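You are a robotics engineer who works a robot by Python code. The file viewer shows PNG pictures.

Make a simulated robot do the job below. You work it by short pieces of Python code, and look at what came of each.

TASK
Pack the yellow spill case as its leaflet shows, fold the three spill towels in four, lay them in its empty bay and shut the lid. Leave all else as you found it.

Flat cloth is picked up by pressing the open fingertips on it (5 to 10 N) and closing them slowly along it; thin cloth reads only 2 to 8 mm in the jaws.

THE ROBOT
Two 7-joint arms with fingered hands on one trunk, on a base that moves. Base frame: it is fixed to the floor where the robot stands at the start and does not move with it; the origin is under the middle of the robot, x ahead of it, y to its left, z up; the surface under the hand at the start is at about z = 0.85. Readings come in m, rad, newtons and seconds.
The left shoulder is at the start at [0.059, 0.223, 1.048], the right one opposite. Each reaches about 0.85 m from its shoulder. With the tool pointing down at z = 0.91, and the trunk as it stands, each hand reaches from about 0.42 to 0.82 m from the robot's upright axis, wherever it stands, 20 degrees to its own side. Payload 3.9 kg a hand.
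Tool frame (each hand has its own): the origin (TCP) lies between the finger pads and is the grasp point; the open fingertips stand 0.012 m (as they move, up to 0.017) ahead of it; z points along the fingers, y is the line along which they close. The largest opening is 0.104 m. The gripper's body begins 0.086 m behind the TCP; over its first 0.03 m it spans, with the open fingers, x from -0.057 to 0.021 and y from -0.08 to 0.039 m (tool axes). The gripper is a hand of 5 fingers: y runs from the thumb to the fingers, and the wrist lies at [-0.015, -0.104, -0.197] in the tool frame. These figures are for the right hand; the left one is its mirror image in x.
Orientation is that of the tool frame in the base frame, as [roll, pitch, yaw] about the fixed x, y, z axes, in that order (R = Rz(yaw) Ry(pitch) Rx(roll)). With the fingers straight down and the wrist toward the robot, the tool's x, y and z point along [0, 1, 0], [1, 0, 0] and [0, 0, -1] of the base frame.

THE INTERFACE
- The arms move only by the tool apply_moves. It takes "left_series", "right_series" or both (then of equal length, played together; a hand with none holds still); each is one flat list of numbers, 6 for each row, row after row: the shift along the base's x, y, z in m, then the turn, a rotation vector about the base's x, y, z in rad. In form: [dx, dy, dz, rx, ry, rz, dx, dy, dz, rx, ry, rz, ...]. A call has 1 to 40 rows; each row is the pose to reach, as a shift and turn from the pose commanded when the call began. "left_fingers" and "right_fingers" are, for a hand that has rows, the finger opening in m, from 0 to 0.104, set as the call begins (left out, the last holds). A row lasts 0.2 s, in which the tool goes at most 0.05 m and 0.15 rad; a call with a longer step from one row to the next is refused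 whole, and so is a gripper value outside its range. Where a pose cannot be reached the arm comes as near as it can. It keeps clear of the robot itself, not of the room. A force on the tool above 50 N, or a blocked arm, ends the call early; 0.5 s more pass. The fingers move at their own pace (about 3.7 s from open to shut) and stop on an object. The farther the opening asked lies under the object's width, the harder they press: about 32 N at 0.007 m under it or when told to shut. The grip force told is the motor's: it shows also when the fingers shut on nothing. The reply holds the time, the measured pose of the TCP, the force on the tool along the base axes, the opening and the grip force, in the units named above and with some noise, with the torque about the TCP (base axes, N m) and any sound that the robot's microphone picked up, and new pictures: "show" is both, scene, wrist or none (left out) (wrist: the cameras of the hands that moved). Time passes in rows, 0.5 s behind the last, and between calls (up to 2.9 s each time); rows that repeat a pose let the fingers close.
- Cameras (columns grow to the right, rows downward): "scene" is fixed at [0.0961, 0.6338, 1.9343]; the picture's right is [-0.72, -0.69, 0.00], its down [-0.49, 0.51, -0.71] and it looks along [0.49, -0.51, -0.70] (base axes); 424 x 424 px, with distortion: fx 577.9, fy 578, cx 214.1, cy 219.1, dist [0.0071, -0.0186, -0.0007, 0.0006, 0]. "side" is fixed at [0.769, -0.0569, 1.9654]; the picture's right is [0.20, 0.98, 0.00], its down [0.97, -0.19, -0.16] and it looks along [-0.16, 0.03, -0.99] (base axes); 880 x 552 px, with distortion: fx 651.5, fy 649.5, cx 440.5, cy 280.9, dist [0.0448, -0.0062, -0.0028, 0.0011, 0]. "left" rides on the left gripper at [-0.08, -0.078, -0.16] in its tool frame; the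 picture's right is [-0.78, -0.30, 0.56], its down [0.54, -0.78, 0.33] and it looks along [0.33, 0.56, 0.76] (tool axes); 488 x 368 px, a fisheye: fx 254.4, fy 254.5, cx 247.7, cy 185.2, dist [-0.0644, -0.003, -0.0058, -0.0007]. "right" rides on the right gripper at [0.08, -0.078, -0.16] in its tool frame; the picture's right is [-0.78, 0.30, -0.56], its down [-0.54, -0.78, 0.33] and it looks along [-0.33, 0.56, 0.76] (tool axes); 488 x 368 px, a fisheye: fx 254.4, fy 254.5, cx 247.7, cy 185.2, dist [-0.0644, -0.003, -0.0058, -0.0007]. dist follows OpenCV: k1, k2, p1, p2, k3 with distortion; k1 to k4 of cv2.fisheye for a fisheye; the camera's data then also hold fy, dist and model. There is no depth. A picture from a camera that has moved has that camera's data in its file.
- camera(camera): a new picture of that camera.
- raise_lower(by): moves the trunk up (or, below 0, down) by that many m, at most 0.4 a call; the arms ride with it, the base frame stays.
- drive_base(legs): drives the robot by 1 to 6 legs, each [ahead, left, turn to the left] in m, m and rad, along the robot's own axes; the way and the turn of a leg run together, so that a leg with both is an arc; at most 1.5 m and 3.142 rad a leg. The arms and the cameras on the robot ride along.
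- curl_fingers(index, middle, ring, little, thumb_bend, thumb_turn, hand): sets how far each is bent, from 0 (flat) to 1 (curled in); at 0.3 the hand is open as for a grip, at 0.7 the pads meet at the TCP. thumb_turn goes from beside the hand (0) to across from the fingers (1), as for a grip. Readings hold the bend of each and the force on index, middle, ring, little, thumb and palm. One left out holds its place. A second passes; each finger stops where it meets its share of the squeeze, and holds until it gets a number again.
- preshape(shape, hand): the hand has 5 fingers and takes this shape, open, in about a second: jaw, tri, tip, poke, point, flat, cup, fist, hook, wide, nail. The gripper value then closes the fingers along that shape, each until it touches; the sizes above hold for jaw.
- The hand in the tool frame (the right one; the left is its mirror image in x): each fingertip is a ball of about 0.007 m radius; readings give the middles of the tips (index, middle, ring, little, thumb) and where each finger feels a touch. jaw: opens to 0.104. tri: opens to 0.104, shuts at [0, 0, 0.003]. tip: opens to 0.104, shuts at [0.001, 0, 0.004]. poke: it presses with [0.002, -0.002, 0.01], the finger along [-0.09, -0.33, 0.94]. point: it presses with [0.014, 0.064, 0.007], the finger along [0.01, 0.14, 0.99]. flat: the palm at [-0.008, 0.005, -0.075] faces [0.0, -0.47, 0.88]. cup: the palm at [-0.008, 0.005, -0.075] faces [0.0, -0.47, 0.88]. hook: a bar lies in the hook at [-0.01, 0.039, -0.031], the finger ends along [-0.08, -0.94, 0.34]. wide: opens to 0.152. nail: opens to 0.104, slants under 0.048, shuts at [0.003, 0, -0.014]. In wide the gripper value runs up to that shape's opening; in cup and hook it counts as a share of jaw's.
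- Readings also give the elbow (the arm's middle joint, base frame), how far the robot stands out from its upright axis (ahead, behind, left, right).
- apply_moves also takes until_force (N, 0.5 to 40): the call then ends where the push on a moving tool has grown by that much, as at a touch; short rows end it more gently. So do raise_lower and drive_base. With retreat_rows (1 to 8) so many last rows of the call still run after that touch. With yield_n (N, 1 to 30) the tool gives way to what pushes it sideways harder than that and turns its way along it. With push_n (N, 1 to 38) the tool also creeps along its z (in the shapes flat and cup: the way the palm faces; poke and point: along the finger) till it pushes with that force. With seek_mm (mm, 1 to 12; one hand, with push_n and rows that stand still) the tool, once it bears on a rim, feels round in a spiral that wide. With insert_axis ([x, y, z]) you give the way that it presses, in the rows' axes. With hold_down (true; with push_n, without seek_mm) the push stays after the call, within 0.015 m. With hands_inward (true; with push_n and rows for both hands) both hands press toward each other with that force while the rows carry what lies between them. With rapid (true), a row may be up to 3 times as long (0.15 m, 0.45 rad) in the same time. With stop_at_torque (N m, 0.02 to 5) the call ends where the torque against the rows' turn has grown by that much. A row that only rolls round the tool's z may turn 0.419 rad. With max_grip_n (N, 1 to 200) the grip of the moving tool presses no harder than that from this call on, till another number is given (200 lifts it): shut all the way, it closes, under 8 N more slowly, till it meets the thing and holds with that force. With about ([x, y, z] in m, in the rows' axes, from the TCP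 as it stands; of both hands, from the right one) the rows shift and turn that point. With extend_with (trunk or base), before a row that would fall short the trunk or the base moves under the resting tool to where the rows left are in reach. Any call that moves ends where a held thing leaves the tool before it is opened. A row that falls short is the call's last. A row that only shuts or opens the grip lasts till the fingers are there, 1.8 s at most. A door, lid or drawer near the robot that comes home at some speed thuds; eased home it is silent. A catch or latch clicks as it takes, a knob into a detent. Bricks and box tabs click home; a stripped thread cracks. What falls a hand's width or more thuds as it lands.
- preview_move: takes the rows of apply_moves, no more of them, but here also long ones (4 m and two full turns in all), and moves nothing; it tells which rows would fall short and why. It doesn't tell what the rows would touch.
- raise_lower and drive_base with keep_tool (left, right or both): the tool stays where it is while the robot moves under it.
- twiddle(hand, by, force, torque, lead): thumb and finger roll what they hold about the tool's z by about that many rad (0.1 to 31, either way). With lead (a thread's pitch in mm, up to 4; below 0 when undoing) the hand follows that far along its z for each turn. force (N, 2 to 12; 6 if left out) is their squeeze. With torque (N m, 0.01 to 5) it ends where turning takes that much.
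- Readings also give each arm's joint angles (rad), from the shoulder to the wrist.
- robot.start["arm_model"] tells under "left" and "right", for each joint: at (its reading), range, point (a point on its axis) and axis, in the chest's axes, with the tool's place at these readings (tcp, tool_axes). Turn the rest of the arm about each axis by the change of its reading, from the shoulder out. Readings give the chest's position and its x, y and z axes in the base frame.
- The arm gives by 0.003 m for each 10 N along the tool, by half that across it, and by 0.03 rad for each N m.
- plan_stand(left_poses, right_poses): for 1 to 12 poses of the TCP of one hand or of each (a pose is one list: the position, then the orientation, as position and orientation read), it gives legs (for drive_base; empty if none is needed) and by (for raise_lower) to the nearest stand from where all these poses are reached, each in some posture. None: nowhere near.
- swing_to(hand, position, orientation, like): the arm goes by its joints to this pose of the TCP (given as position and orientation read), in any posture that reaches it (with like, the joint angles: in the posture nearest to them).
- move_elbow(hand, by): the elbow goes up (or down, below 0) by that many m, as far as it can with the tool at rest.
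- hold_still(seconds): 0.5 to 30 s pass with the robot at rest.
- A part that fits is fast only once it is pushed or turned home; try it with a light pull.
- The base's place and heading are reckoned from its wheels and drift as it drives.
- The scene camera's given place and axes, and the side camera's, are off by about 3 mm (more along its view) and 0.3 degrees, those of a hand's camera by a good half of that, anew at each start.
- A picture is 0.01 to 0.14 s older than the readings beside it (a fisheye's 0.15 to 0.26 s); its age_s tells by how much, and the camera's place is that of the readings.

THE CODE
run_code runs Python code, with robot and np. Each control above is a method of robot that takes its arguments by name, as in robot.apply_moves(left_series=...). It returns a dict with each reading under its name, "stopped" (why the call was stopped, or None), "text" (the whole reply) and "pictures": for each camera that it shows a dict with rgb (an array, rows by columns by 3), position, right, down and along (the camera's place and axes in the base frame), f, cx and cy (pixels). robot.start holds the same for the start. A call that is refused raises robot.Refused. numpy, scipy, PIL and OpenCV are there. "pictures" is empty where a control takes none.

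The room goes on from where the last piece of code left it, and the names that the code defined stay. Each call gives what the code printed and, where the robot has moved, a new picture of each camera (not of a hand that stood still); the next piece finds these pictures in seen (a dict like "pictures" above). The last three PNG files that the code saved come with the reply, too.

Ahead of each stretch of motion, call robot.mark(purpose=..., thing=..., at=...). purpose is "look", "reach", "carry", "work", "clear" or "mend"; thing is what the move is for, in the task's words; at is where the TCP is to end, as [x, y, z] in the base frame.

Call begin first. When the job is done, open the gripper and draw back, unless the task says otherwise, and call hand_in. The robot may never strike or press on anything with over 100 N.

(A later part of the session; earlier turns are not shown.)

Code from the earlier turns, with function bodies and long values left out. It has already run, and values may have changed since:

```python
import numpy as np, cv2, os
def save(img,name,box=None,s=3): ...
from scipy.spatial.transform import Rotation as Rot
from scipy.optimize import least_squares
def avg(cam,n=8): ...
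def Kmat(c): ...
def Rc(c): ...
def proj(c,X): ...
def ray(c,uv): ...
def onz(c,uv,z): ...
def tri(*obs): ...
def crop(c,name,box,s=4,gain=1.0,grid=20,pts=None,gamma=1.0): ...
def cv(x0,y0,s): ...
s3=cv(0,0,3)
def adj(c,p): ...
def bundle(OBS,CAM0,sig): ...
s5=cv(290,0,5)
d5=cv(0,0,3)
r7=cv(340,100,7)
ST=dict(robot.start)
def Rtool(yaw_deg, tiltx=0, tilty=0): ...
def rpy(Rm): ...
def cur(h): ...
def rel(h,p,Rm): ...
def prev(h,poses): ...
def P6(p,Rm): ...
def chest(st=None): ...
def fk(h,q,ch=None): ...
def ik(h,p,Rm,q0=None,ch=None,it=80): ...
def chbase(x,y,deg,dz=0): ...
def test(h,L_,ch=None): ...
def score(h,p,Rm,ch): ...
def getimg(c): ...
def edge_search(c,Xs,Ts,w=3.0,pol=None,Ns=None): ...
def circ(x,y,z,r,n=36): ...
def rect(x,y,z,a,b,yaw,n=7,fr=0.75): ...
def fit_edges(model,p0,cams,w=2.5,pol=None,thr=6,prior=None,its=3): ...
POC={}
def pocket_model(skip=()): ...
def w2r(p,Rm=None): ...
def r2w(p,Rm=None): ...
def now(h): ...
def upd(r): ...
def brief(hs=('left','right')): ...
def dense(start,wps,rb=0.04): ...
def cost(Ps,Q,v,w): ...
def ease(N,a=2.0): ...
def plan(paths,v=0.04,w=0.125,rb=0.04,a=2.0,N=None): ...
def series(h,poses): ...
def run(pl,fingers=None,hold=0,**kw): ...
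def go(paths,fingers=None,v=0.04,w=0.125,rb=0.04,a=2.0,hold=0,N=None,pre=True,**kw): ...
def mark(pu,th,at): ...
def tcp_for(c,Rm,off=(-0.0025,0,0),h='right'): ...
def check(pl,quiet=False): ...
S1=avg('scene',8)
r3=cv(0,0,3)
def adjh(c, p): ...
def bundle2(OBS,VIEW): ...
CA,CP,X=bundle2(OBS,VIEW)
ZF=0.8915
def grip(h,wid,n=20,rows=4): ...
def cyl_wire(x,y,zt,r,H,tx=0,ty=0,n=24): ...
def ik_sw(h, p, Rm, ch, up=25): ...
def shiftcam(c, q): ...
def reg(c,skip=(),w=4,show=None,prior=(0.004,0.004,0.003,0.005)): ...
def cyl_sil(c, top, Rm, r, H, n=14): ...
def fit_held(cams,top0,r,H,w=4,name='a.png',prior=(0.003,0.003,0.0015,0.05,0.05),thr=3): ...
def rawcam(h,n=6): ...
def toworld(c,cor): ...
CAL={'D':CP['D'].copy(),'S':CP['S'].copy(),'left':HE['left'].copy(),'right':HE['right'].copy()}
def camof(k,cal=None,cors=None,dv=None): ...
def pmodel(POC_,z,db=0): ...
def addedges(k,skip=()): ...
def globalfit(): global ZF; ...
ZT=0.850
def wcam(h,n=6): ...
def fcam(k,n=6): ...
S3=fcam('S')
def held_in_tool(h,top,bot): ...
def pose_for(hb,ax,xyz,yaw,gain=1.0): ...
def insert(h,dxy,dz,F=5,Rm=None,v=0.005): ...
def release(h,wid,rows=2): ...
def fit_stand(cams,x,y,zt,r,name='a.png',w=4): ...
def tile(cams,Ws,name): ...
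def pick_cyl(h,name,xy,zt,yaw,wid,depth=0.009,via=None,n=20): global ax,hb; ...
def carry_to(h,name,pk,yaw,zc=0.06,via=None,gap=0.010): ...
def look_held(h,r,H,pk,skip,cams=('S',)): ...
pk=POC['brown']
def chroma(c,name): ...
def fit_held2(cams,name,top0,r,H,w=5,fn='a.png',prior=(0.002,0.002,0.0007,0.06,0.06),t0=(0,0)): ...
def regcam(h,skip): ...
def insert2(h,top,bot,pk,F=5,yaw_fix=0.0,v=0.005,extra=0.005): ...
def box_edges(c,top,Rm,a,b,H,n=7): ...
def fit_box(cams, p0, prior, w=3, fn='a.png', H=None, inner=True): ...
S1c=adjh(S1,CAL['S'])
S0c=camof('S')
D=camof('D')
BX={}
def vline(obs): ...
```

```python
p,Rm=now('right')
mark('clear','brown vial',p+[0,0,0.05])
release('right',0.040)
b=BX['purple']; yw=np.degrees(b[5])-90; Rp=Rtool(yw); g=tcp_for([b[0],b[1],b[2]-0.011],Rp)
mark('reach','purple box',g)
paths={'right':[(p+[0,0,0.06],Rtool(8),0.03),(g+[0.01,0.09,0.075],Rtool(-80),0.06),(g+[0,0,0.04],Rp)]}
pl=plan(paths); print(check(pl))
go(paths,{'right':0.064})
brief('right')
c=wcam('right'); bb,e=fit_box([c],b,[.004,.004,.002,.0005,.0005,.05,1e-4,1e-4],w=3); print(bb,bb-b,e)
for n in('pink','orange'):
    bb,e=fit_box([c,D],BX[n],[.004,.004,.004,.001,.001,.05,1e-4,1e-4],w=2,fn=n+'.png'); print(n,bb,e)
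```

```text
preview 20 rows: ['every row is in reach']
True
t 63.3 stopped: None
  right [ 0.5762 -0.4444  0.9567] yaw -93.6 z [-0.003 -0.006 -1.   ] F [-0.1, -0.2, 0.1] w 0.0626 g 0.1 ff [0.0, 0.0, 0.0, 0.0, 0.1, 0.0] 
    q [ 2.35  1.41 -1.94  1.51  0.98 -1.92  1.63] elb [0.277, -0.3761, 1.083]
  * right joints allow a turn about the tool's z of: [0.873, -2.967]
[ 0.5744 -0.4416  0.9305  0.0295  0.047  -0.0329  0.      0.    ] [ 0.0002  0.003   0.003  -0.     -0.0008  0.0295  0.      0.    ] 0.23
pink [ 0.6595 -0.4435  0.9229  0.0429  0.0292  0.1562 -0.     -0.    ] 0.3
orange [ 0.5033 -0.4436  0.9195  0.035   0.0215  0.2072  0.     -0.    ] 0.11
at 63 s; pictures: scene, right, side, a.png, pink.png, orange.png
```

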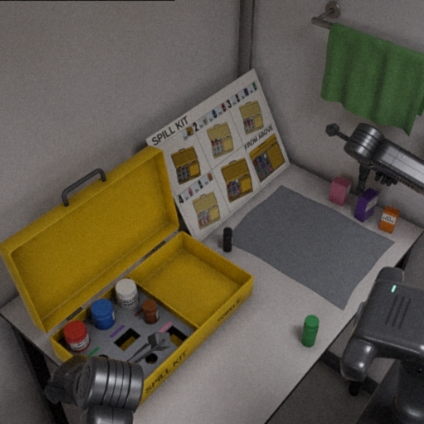

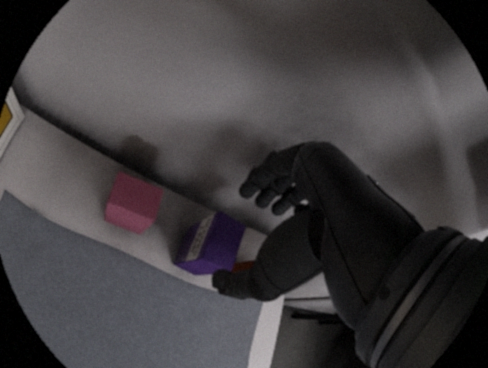

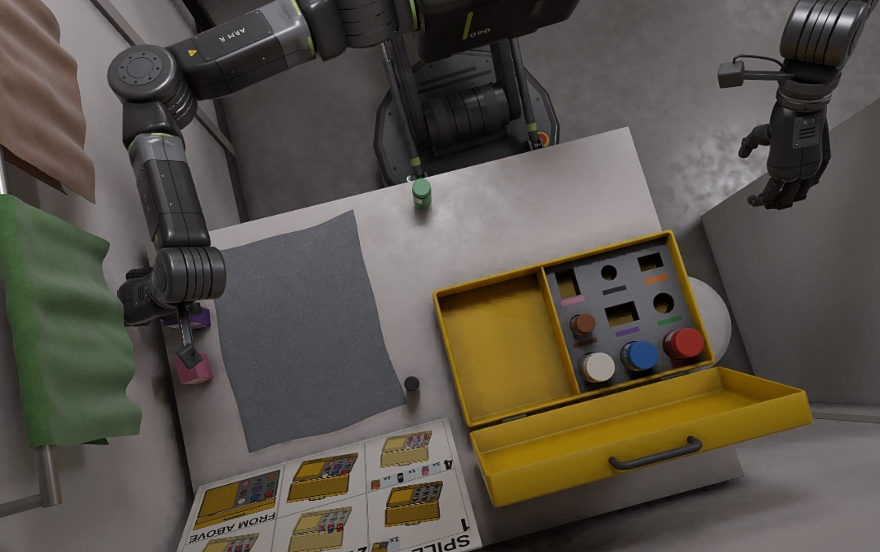

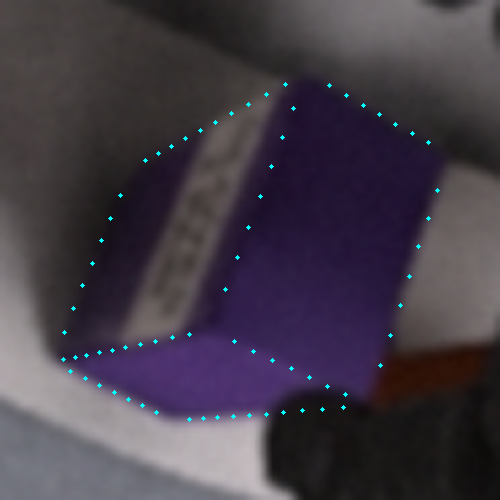

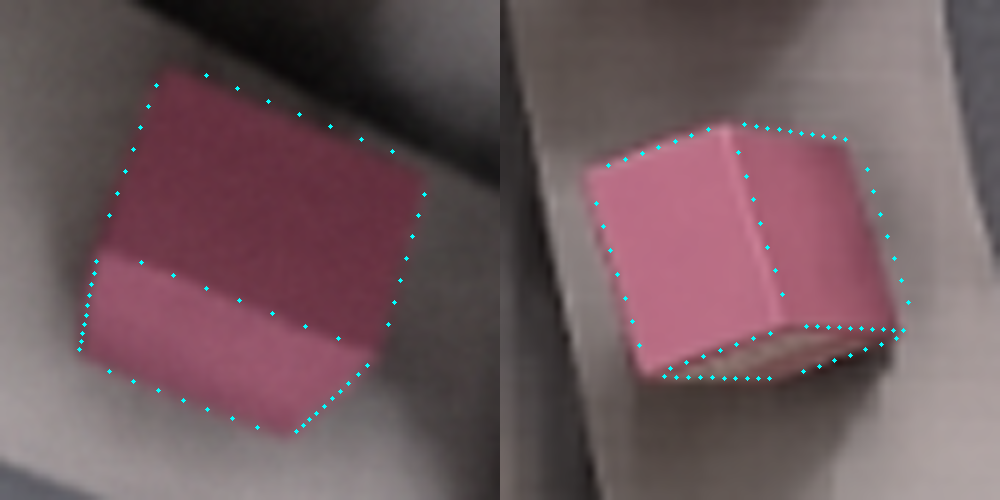

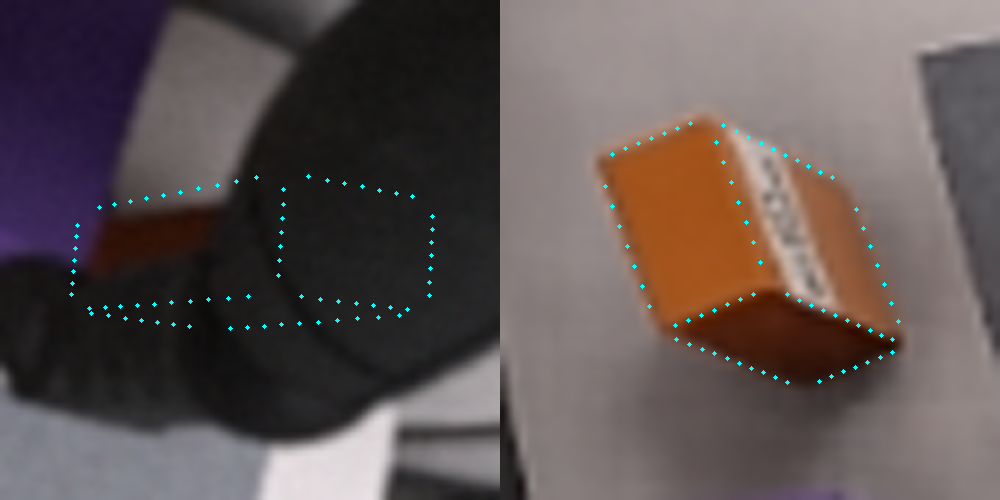

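```python
bc=np.array([0.5744,-0.4420]); byaw=-0.045
Rp=Rtool(np.degrees(byaw)-90); g=tcp_for([*bc,0.9175],Rp)
mark('reach','purple box',g)
go({'right':[(g+[0,0,0.025],Rp,0.01),(g,Rp)]},v=0.02)
grip('right',0.034,20,4); brief('right')
p,Rm=now('right'); hb=Rm.T@(np.array([*bc,ZT])-p); ax=Rm.T@np.array([0,0,1.]); print('hb',hb,np.array(ST['right_fingertips']))
def yaw_of(Rm): return np.arctan2(Rm[1,1],Rm[0,1])
dyaw=byaw-yaw_of(Rm); print('box yaw rel',np.degrees(dyaw))
assert ST['right_gripper_width']>0.038 and ST['right_grasp_force']>8
CYr=0.062
pk=POC['purple']; yw=np.degrees(CYr+np.pi-dyaw); print(yw)
pe,Re=pose_for(hb,ax,[pk[0],pk[1],ZF+0.010],yw)
paths={'right':[(p+[0,0.003,0.05],Rm,0.025),(p+[0.005,0.09,0.10],Rtool(-75),0.06),([0.63,-0.02,1.03],Rtool(15),0.1),(pe+[0,0,0.06],Re,0.04),(pe,Re)]}
pl=plan(paths,w=0.14); print(check(pl))
```

```text
t 66.0 stopped: None
  right [ 0.5776 -0.4422  0.9177] yaw -92.8 z [ 0.003  0.003 -1.   ] F [0.0, -0.2, 0.1] w 0.0403 g 20.6 ff [10.9, 6.6, 0.0, 0.0, 17.6, 0.0] 
    q [ 2.27  1.44 -1.96  1.55  0.99 -1.83  1.69] elb [0.27, -0.379, 1.072]
  * right joints allow a turn about the tool's z of: [1.222, -2.967]
hb [-0.0034  0.0002  0.0677] [[ 0.0066  0.0298  0.0035]
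 [-0.011   0.0305  0.0028]
 [-0.0268  0.0246  0.0008]
 [-0.0421  0.0262 -0.012 ]
 [-0.0002 -0.0269  0.0028]]
box yaw rel 90.2601999759405
93.2921383538706
preview 28 rows: ["right hand would fall short: row 26 (row 26: the arm would meet the robot's body; short by 0.02 m and 3.63 rad; another posture of the arm reaches the last pose; with extend_with the robot looks for a place from which the rows are in reach)"]
False
at 66 s; pictures: scene, right, side
```

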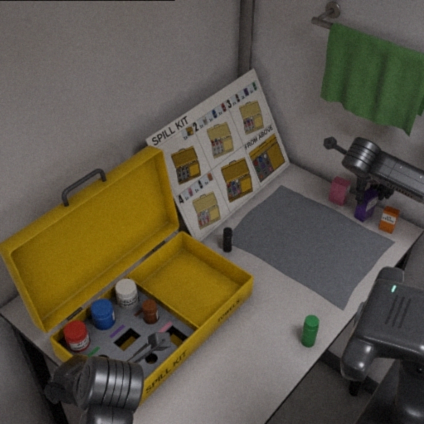

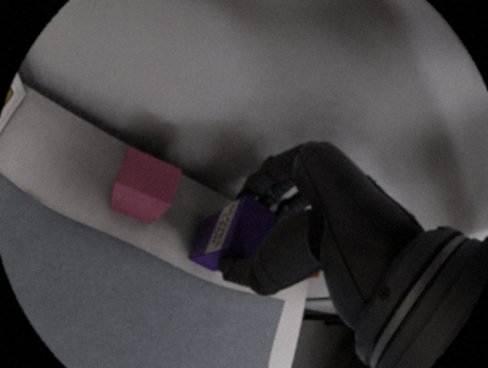

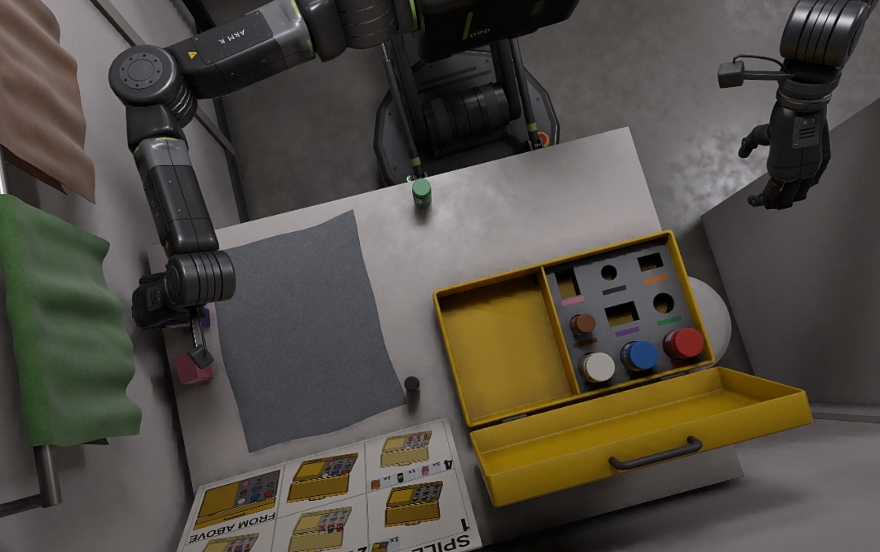

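```python
def series(h,poses):
    out=[]; last=np.zeros(3)
    for p,Rm in poses:
        r=np.array(rel(h,*w2r(p,Rm))); v=r[3:]; a=np.linalg.norm(v)
        if a>1e-6:
            alt=v*(1-2*np.pi/a)
            if np.linalg.norm(alt-last)<np.linalg.norm(v-last): v=alt
        last=v; out+=list(r[:3])+list(v)
    return [float(x) for x in out]
mark('carry','purple box',pe-[0,0,0.04])
go(paths,w=0.14); brief('right')
def look_box(h,b,pk,skip,yaw_rel,others=('left',),fixed=('S',)):
    H=b[2]-ZT; cams=[regcam(h,skip)]+[regcam(o,skip) for o in others]+[fcam(k) for k in fixed]
    p,Rm=now(h); top0=p+Rm@(hb+H*ax); p0=np.r_[top0,b[3],b[4],yaw_of(Rm)+yaw_rel,0,0]
    q,e=fit_box(cams,p0,[.002,.002,.001,.0003,.0003,.03,.04,.04],w=4,H=H)
    Rb=Rot.from_rotvec([q[6],q[7],0]).as_matrix(); bot=q[:3]-H*Rb[:,2]
    dy=(CYr-q[5]+np.pi/4)%(np.pi/2)-np.pi/4
    print('top',q[:3],'bottom',bot,'expected',p+Rm@hb,'off',bot[:2]-pk[:2],'tilt',np.degrees(q[6:]),'yaw fix',np.degrees(dy),e); return q[:3],bot,dy,cams
top,bot,dy,cams=look_box('right',BX['purple'],pk,('white','blue','red','brown','purple'),dyaw)
```

```text
t 72.8 stopped: None
  right [0.7035 0.2624 0.9663] yaw 93.4 z [-0.003 -0.001 -1.   ] F [0.2, -0.1, -0.3] w 0.04 g 20.0 ff [10.8, 6.7, 0.0, 0.0, 17.5, 0.0] 
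    q [ 1.9   0.1  -1.45  0.79  2.06 -1.33 -0.83] elb [0.503, -0.042, 1.103]
  * right joints allow a turn about the tool's z of: [2.443, -0.175]
right reg (array([-0.0014,  0.0021, -0.0013,  0.0037]), 0.21, 105)
left reg (array([-0.0006, -0.0002, -0.0004,  0.0023]), 0.19, 105)
top [0.7113 0.265  0.9673] bottom [0.7106 0.2669 0.8897] expected [0.7067 0.2627 0.8986] off [0.0033 0.0046] tilt [1.4094 0.4622] yaw fix -0.17103313087758884 0.28
at 73 s; pictures: scene, right, side, a.png
```

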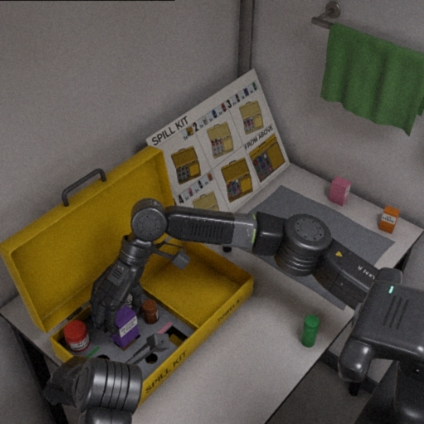

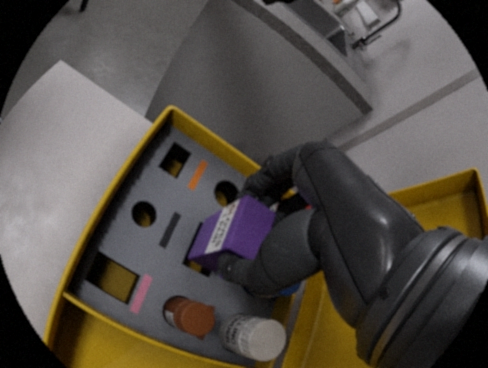

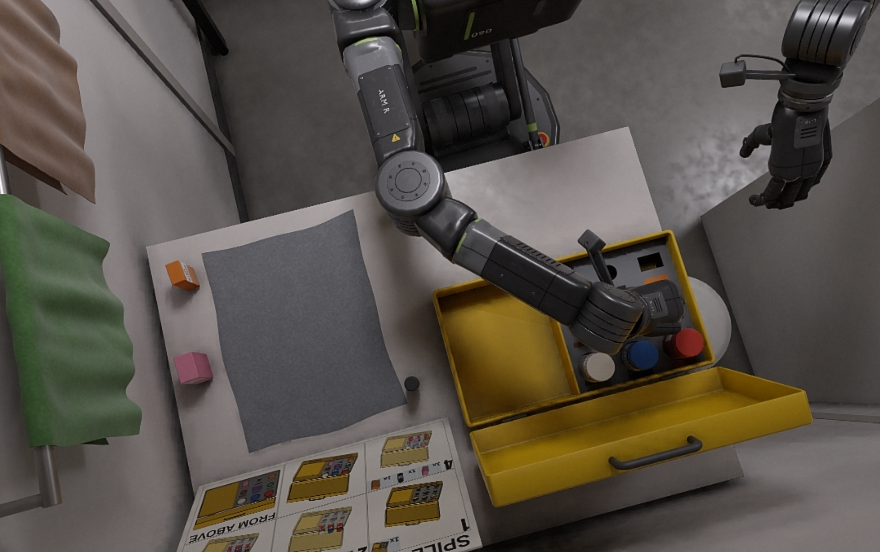

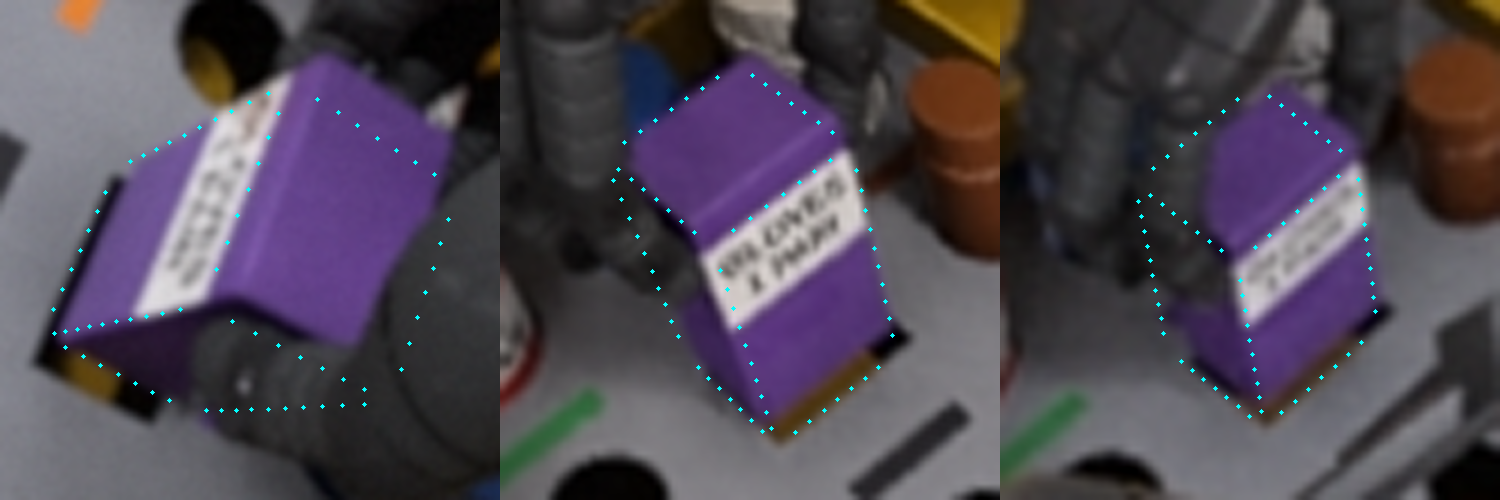

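```python
p,Rm=now('right'); H=BX['purple'][2]-ZT; top0=p+Rm@(hb+H*ax)
def wire(c,top,Rb,a,b,H):
    Xs,_,_,K=box_edges(c,top,Rb,a,b,H); return Xs[K<2]
Rb=Rot.from_euler('z',yaw_of(Rm)+dyaw).as_matrix()
crop(cams[0],'a.png',(175,185,295,290),10,1.4,10,pts=proj(cams[0],wire(cams[0],top0,Rb,0.029,0.047,H)))
u=proj(cams[1],top0-[0,0,0.04])[0].astype(int); print(u)
crop(cams[1],'b.png',(u[0]-50,max(0,u[1]-50),u[0]+50,u[1]+50),10,1.4,10,pts=proj(cams[1],wire(cams[1],top0,Rb,0.029,0.047,H)))
```

```text
[366  89]
at 73 s; pictures: a.png, b.png
```

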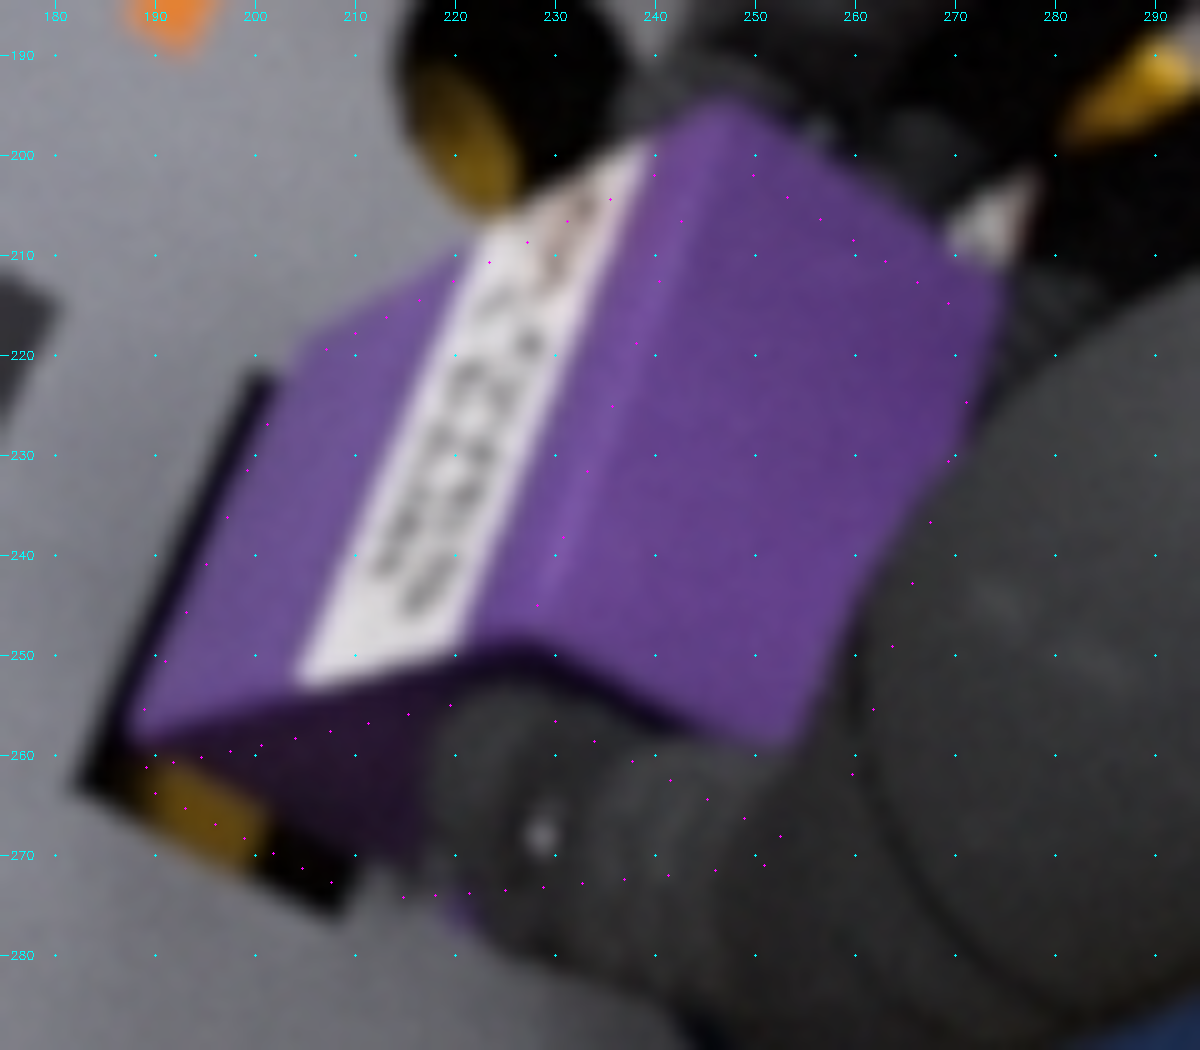

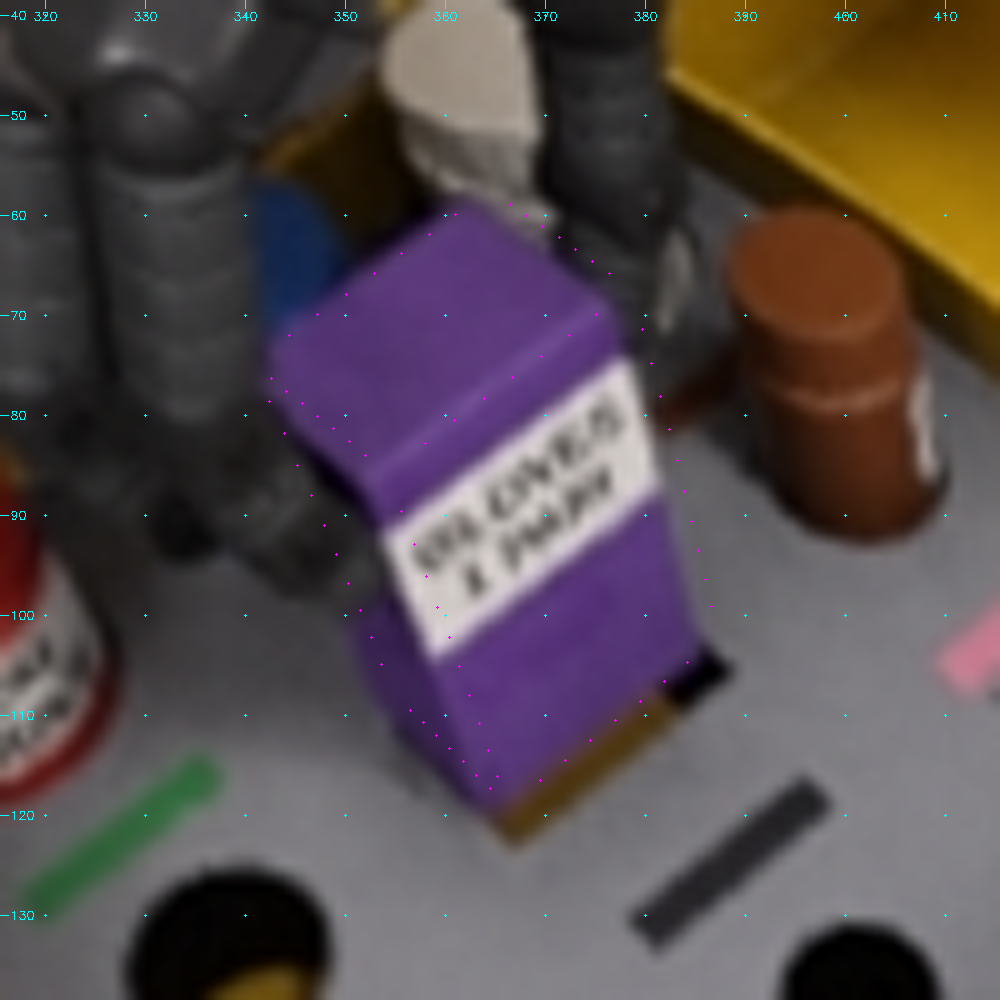

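```python
def box_from_corners(obs,p0,a,b,H):
    # obs: (cam,uv,(sx,sy,top)); a along the box's x, b along y
    def f(q):
        Rb=Rot.from_rotvec([q[4],q[5],0]).as_matrix()@Rot.from_euler('z',q[3]).as_matrix()
        return np.concatenate([proj(c,q[:3]+Rb@np.array([sx*a/2,sy*b/2,0 if t else -H]))[0]-uv for c,uv,(sx,sy,t) in obs])
    s=least_squares(f,p0,x_scale=[1e-3]*3+[.02]*3); q=s.x; Rb=Rot.from_rotvec([q[4],q[5],0]).as_matrix()
    print('res',s.fun.round(1)); return q,q[:3]-H*Rb[:,2]
a_=cv(175,185,10); b_=cv(316,39,10); c0,c1=cams[0],cams[1]
obs=[(c0,a_(722,88),(-1,1,1)),(c0,a_(1012,272),(1,1,1)),(c0,a_(528,640),(-1,-1,1)),(c0,a_(120,745),(-1,-1,0)),(c0,a_(300,338),(-1,1,0)),
(c1,b_(368,482),(-1,1,1)),(c1,b_(258,358),(1,1,1)),(c1,b_(465,190),(1,-1,1)),(c1,b_(612,305),(-1,-1,1)),(c1,b_(487,818),(-1,1,0)),(c1,b_(703,640),(-1,-1,0))]
q,bot=box_from_corners(obs,np.r_[top0,CYr,0,0],0.029,0.047,H); print(q,bot,bot[:2]-pk[:2],np.degrees(q[3:]))
q2,e=fit_box(cams[:2],np.r_[q[:3],0.029,0.047,q[3:]],[.001,.001,.001,.0004,.0004,.02,.02,.02],w=1.5,H=H,inner=False)
bot2=q2[:3]-H*Rot.from_rotvec([q2[6],q2[7],0]).as_matrix()[:,2]; print(q2,bot2,bot2[:2]-pk[:2],np.degrees(q2[5:]),e)
```

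```text
res [ 0.2  0.3 -0.8  0.4 -0.5 -0.3  0.9 -0.3  0.3 -0.5  0.2 -0.1 -2.4  1.2  0.9  0.2  0.5 -1.4  0.9 -0.6  0.5  0. ]
[ 0.7051  0.2658  0.9788  0.0671 -0.0085 -0.0059] [0.7056 0.2651 0.9012] [-0.0018  0.0028] [ 3.8461 -0.4873 -0.3398]
[ 0.7066  0.2669  0.9764  0.0292  0.0481  0.0481 -0.0026  0.0093] [0.7059 0.2667 0.8989] [-0.0015  0.0044] [ 2.7544 -0.1515  0.5313] 0.33
at 73 s; pictures: a.png
```

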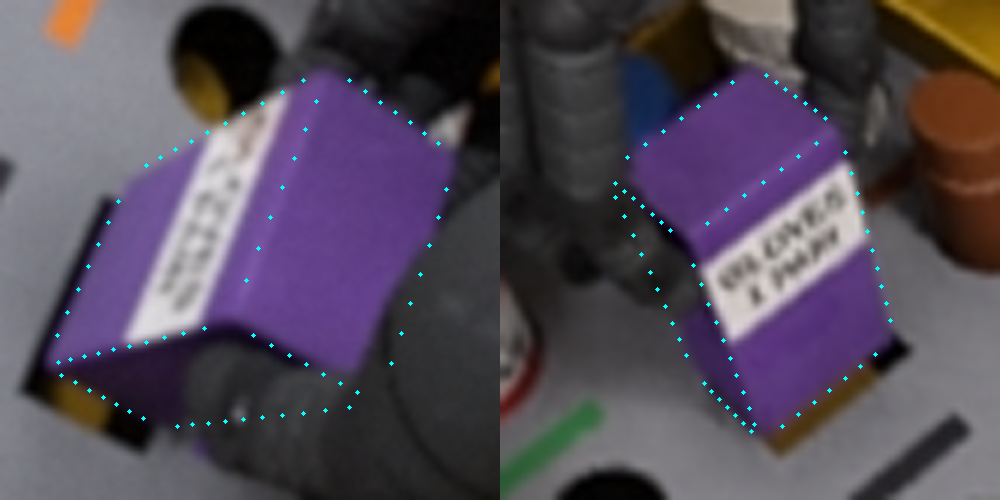

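```python
bot=np.array([0.7057,0.2658,0.900]); zb=insert2('right',bot+[0,0.0003,H],bot,pk,F=4)
```

```text
t 74.3 stopped: stopped in row 5 (right hand): the force on the tool changed by as much as was asked; the commanded pose now lies on the row's line, as far along as the tool got
  right [0.7053 0.2582 0.9572] yaw 93.4 z [-0.003 -0.002 -1.   ] F [0.2, -0.1, 0.7] w 0.04 g 19.6 ff [11.0, 7.0, 0.0, 0.0, 17.9, 0.0] 
    q [ 1.88  0.11 -1.44  0.8   2.05 -1.33 -0.84] elb [0.505, -0.046, 1.097]
  * right joints allow a turn about the tool's z of: [2.618, -0.175]
  * stopped in row 5 (right hand): the force on the tool changed by as much as was asked; the commanded pose now lies on the row's line, as far along as the tool got
foot z 0.8908961408992209
at 74 s; pictures: scene, right, side
```

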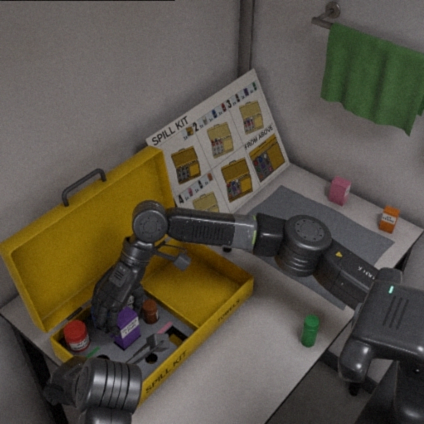

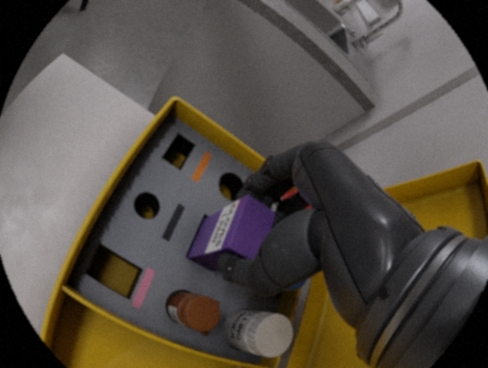

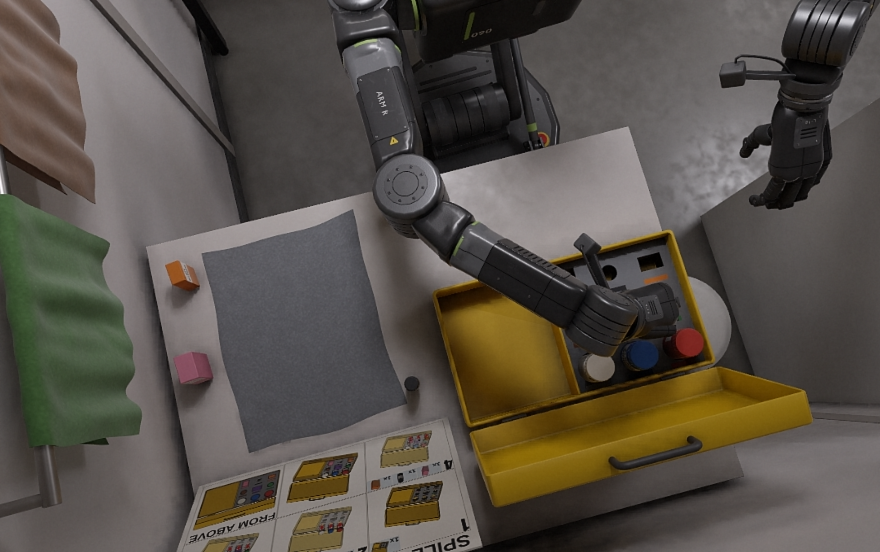

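```python
sk=('white','blue','red','brown','purple')
c0=regcam('right',sk); c1=regcam('left',sk)
pp=POC['purple']; W=rect(pp[0],pp[1],ZF,*pp[2:],n=9,fr=1.0)[0]
crop(c0,'a.png',(175,200,245,285),12,1.5,0,pts=proj(c0,W))
crop(c1,'b.png',(340,80,400,135),16,1.5,0,pts=proj(c1,W))
print(ST['right_ft_torque'],ST['right_ft_force'])
```

```text
right reg (array([-0.0011,  0.0006, -0.0017,  0.0001]), 0.31, 110)
left reg (array([-0.0006, -0.0002, -0.0005,  0.0029]), 0.19, 105)
[0.02, 0.02, 0.0] [0.2, -0.1, 0.7]
at 74 s; pictures: a.png, b.png
```

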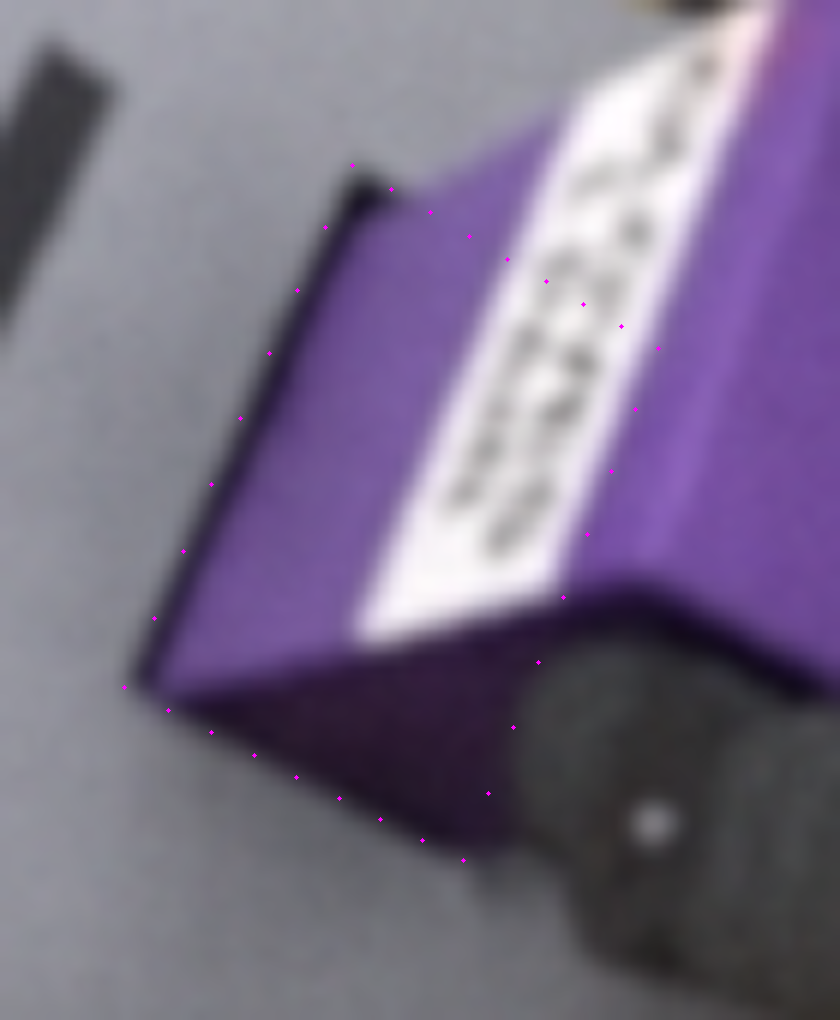

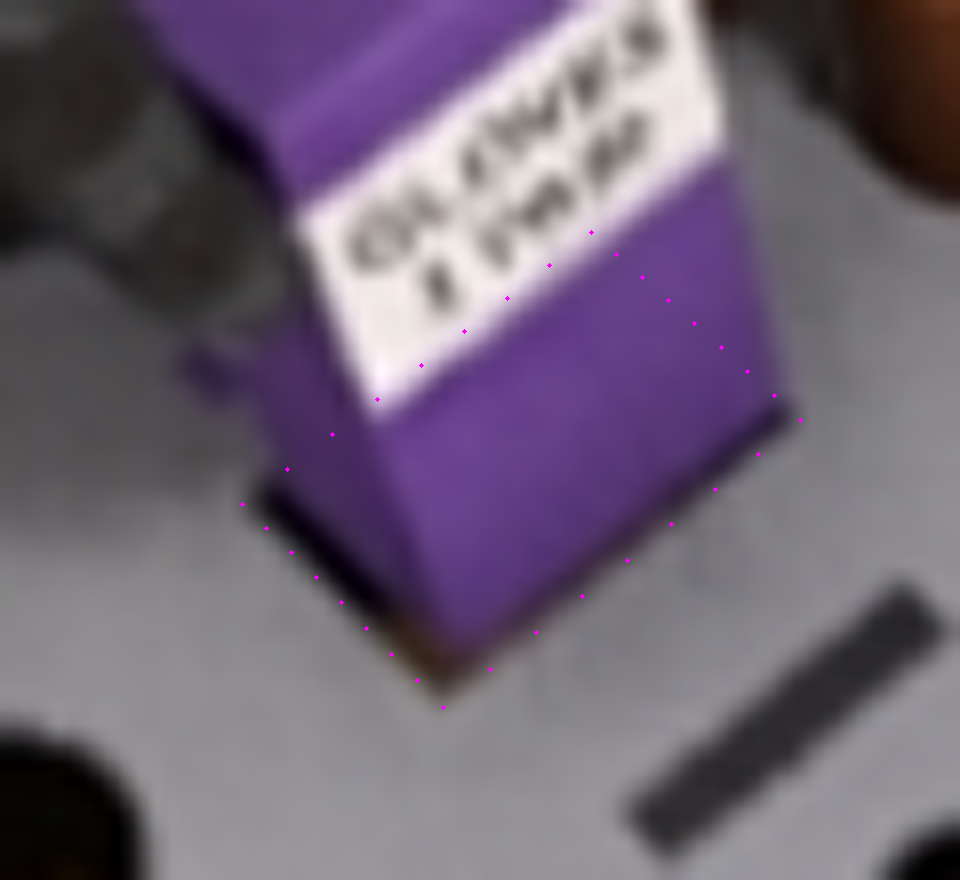

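```python
def nudge_in(h,dxy,dz,F=4,v=0.005):
    p,Rm=now(h); n=int(np.ceil(abs(dz)/v))
    poses=[(p+[dxy[0],dxy[1],0.001],Rm)]+[(p+[dxy[0],dxy[1],dz*(i+1)/n],Rm) for i in range(n)]
    run({h:poses},until_force=F); brief(h); print('went',now(h)[0]-p)
mark('mend','purple box',now('right')[0]+[0,0.002,-0.033])
nudge_in('right',(-0.0008,0.0021),-0.038)
```

```text
t 76.8 stopped: stopped in row 9 (right hand): the force on the tool changed by as much as was asked; the commanded pose now lies on the row's line, as far along as the tool got
  right [0.7046 0.2603 0.9236] yaw 93.4 z [-0.003 -0.001 -1.   ] F [0.2, -0.2, 0.9] w 0.04 g 20.1 ff [11.0, 7.1, 0.1, 0.0, 17.9, 0.0] 
    q [ 1.82  0.13 -1.44  0.85  2.01 -1.28 -0.84] elb [0.507, -0.052, 1.076]
  * right joints allow a turn about the tool's z of: [2.618, -0.349]
  * stopped in row 9 (right hand): the force on the tool changed by as much as was asked; the commanded pose now lies on the row's line, as far along as the tool got
went [-0.0007  0.0021 -0.0336]
at 77 s; pictures: scene, right, side
```

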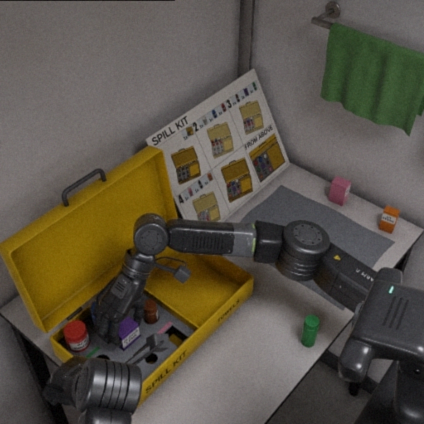

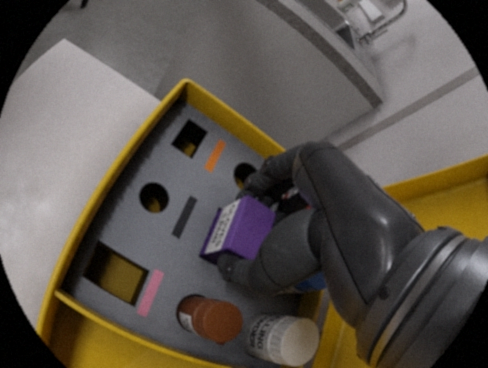

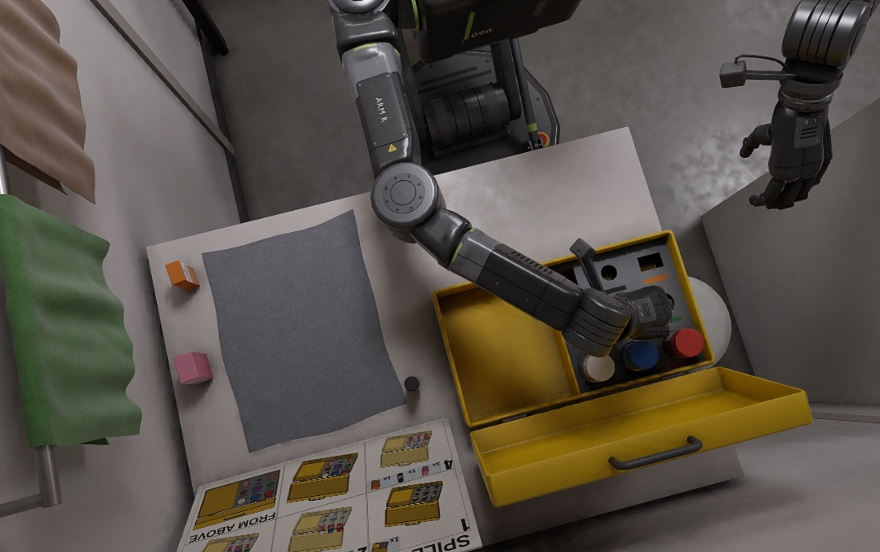

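```python
p,Rm=now('right')
mark('clear','purple box',p+[0,0,0.05])
release('right',0.056)
pc=np.array([0.6595,-0.4433]); pyaw=0.158; Rp=Rtool(np.degrees(pyaw)-90); gp=tcp_for([*pc,0.9175-0.010],Rp,off=(-0.001,0,0))
cg=X['green'][:2]+[0,0.0005]; Rg=Rtool(-40); gg=tcp_for([*cg,0.9275-0.009],Rg,h='left')
pl_,Rl=now('left')
paths={'right':[(p+[0,0,0.06],Rm,0.03),([0.64,-0.02,1.02],Rtool(10),0.1),(gp+[0,0.08,0.08],Rtool(-70),0.06),(gp+[0,0,0.04],Rp)],
'left':[([0.50,0.27,1.05],Rtool(-10),0.1),(gg+[0,0.01,0.09],Rg,0.05),(gg+[0,0,0.04],Rg)]}
pl=plan(paths,w=0.14); print(check(pl))
mark('reach','green vial',gg)
go(paths,{'left':0.046,'right':0.046},w=0.14); brief()
c=wcam('left'); G=fit_stand([c],*cg,0.9275,0.015,'c.png',w=3); print(G,cg)
c=wcam('right'); bb,e=fit_box([c],np.r_[pc,0.918,0.043,0.029,pyaw,0,0],[.004,.004,.001,.0005,.0005,.05,1e-4,1e-4],w=2.5); print(bb,e)
```

```text
preview 26 rows: ['every row is in reach']
True
t 84.5 stopped: None
  left [ 0.4384 -0.0273  0.9587] yaw -39.8 z [ 0.001 -0.001 -1.   ] F [-0.3, -0.3, 0.1] w 0.0461 g 0.1 ff [0.0, 0.0, 0.1, 0.0, 0.0, 0.0] 
    q [ 2.31 -0.13 -1.62  1.84  1.45 -1.08  1.33] elb [0.41, 0.347, 1.222]
  right [ 0.6603 -0.4429  0.9472] yaw -80.5 z [-0.002  0.    -1.   ] F [-0.1, -0.1, -0.1] w 0.0458 g 0.0 ff [0.0, 0.1, 0.0, 0.1, 0.1, 0.0] 
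    q [ 2.22  1.23 -1.92  1.25  1.03 -1.65  1.44] elb [0.329, -0.352, 1.101]
  * left joints allow a turn about the tool's z of: [2.094, -0.349]
  * right joints allow a turn about the tool's z of: [0.873, -2.094]
[ 0.4391 -0.0215  0.9281  0.0153] [ 0.4395 -0.0233]
[ 0.6586 -0.4438  0.9185  0.0438  0.03    0.1596  0.      0.    ] 0.3
at 84 s; pictures: scene, right, left, side, c.png, a.png
```

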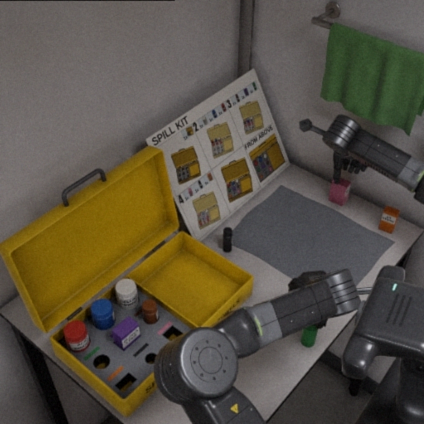

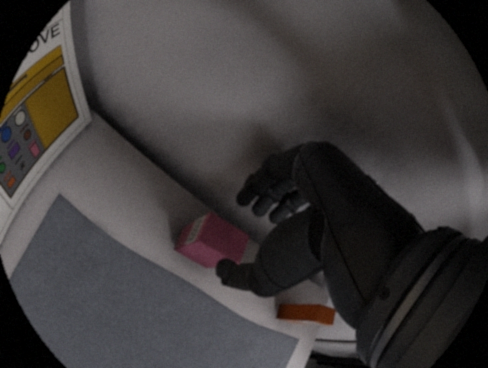

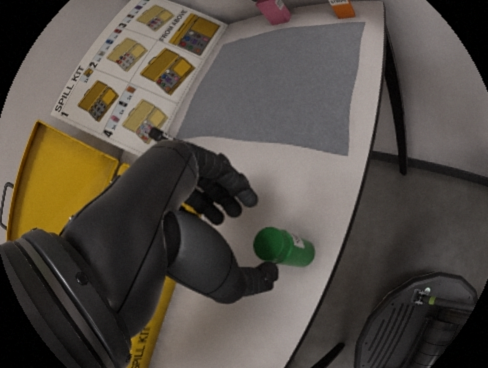

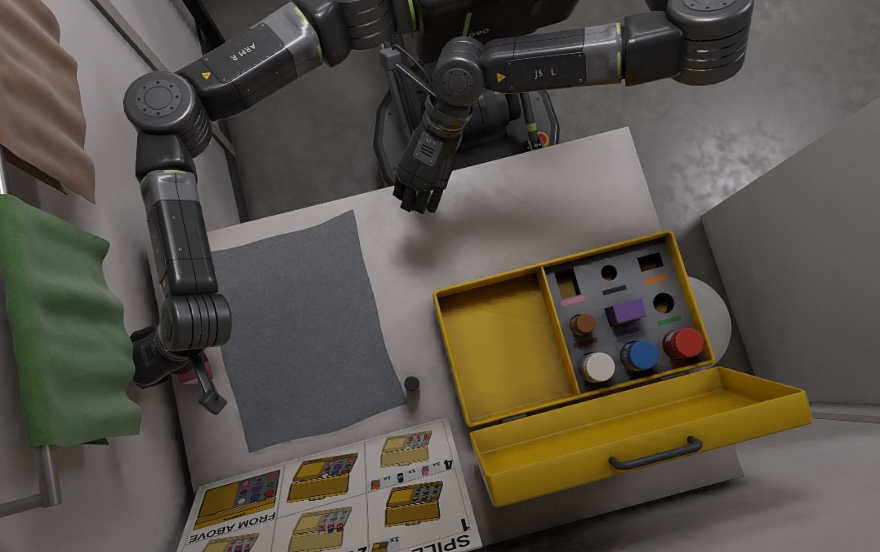

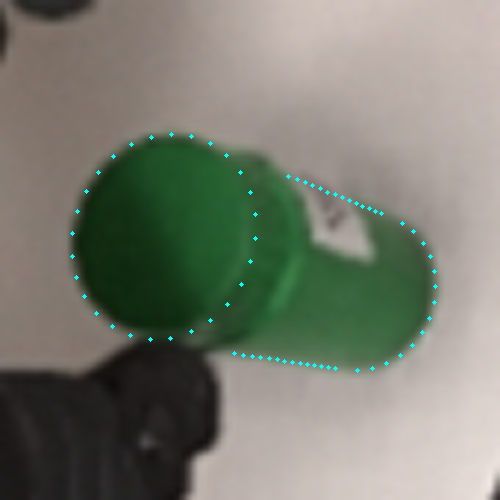

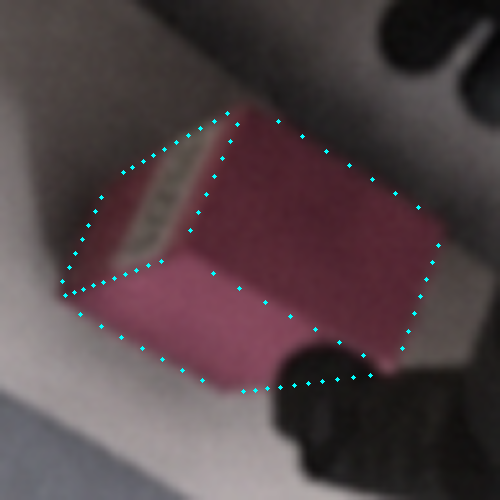

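```python
cg=G[:2].copy(); Rg=Rtool(-40,-2); gg=tcp_for([*cg,0.9280-0.009],Rg,h='left')
go({'left':[(gg+[0,0,0.026],Rg,0.01),(gg,Rg)]},v=0.02)
grip('left',0.016,20,4); brief('left')
p,Rm=now('left'); hb=Rm.T@(np.array([*cg,ZT])-p); ax=Rm.T@np.array([0,0,1.]); print('hb',hb,np.array(ST['left_fingertips'])[[0,1,4]].ravel())
assert ST['left_gripper_width']>0.017 and ST['left_grasp_force']>8
pk=POC['green']; carry_to('left','green vial',pk,0,zc=0.065,via=[([0.56,0.24,1.03],Rtool(-15),0.1)])
sk=('white','blue','red','brown','purple','green')
cl=regcam('left',sk); cd=fcam('D'); cs=fcam('S')
p,Rm=now('left'); top0=p+Rm@(hb+0.078*ax)
for cams,fn in(([cl],'b.png'),([cl,cd],'a.png')):
    top,bot,tl,e=fit_held2(cams,'green',top0,0.015,0.078,fn=fn); print(top,bot,bot[:2]-pk[:2],tl,e)
top,bot,tl,e=fit_held([cl,cd],top,0.015,0.078,w=2.5,name='c.png',prior=(0.002,0.002,0.0005,0.04,0.04)); print(top,bot,bot[:2]-pk[:2],tl,e)
```

```text
t 87.5 stopped: None
  left [ 0.4368 -0.0239  0.9196] yaw -40.1 z [ 0.021 -0.021 -1.   ] F [0.1, -0.2, 0.8] w 0.0258 g 14.1 ff [6.4, 3.9, 0.0, 0.1, 10.3, 0.0] 
    q [ 2.12 -0.13 -1.61  1.91  1.22 -1.17  1.41] elb [0.436, 0.349, 1.171]
  * left joints allow a turn about the tool's z of: [2.269, -0.524]
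hb [ 0.0034 -0.0018  0.0696] [-0.0064  0.0191  0.0043  0.0111  0.0197  0.0031 -0.0001 -0.0182  0.0016]
t 91.6 stopped: None
  left [0.703  0.3311 0.9676] yaw -0.4 z [ 0.032  0.002 -0.999] F [0.1, -0.6, -0.2] w 0.0215 g 14.0 ff [5.7, 7.6, 0.0, 0.0, 10.1, 0.0] 
    q [ 2.06  0.58 -1.68  1.58  1.3  -1.22  0.97] elb [0.385, 0.57, 1.138]
  * left joints allow a turn about the tool's z of: [1.92, -1.92]
left reg (array([0.0004, 0.0004, 0.0004, 0.0008]), 0.1, 84)
[0.7009 0.3315 0.9803] [0.7006 0.3358 0.9025] [-0.0022  0.0015] [3.2092 0.1866] 0.49
[0.7028 0.3344 0.976 ] [0.7024 0.3369 0.8981] [-0.0005  0.0026] [1.8329 0.2854] 0.51
[0.7034 0.3392 0.9759] [0.7029 0.3362 0.898 ] [0.     0.0019] [-2.1909  0.3436] 0.57
at 92 s; pictures: scene, left, side, b.png, a.png, c.png
```

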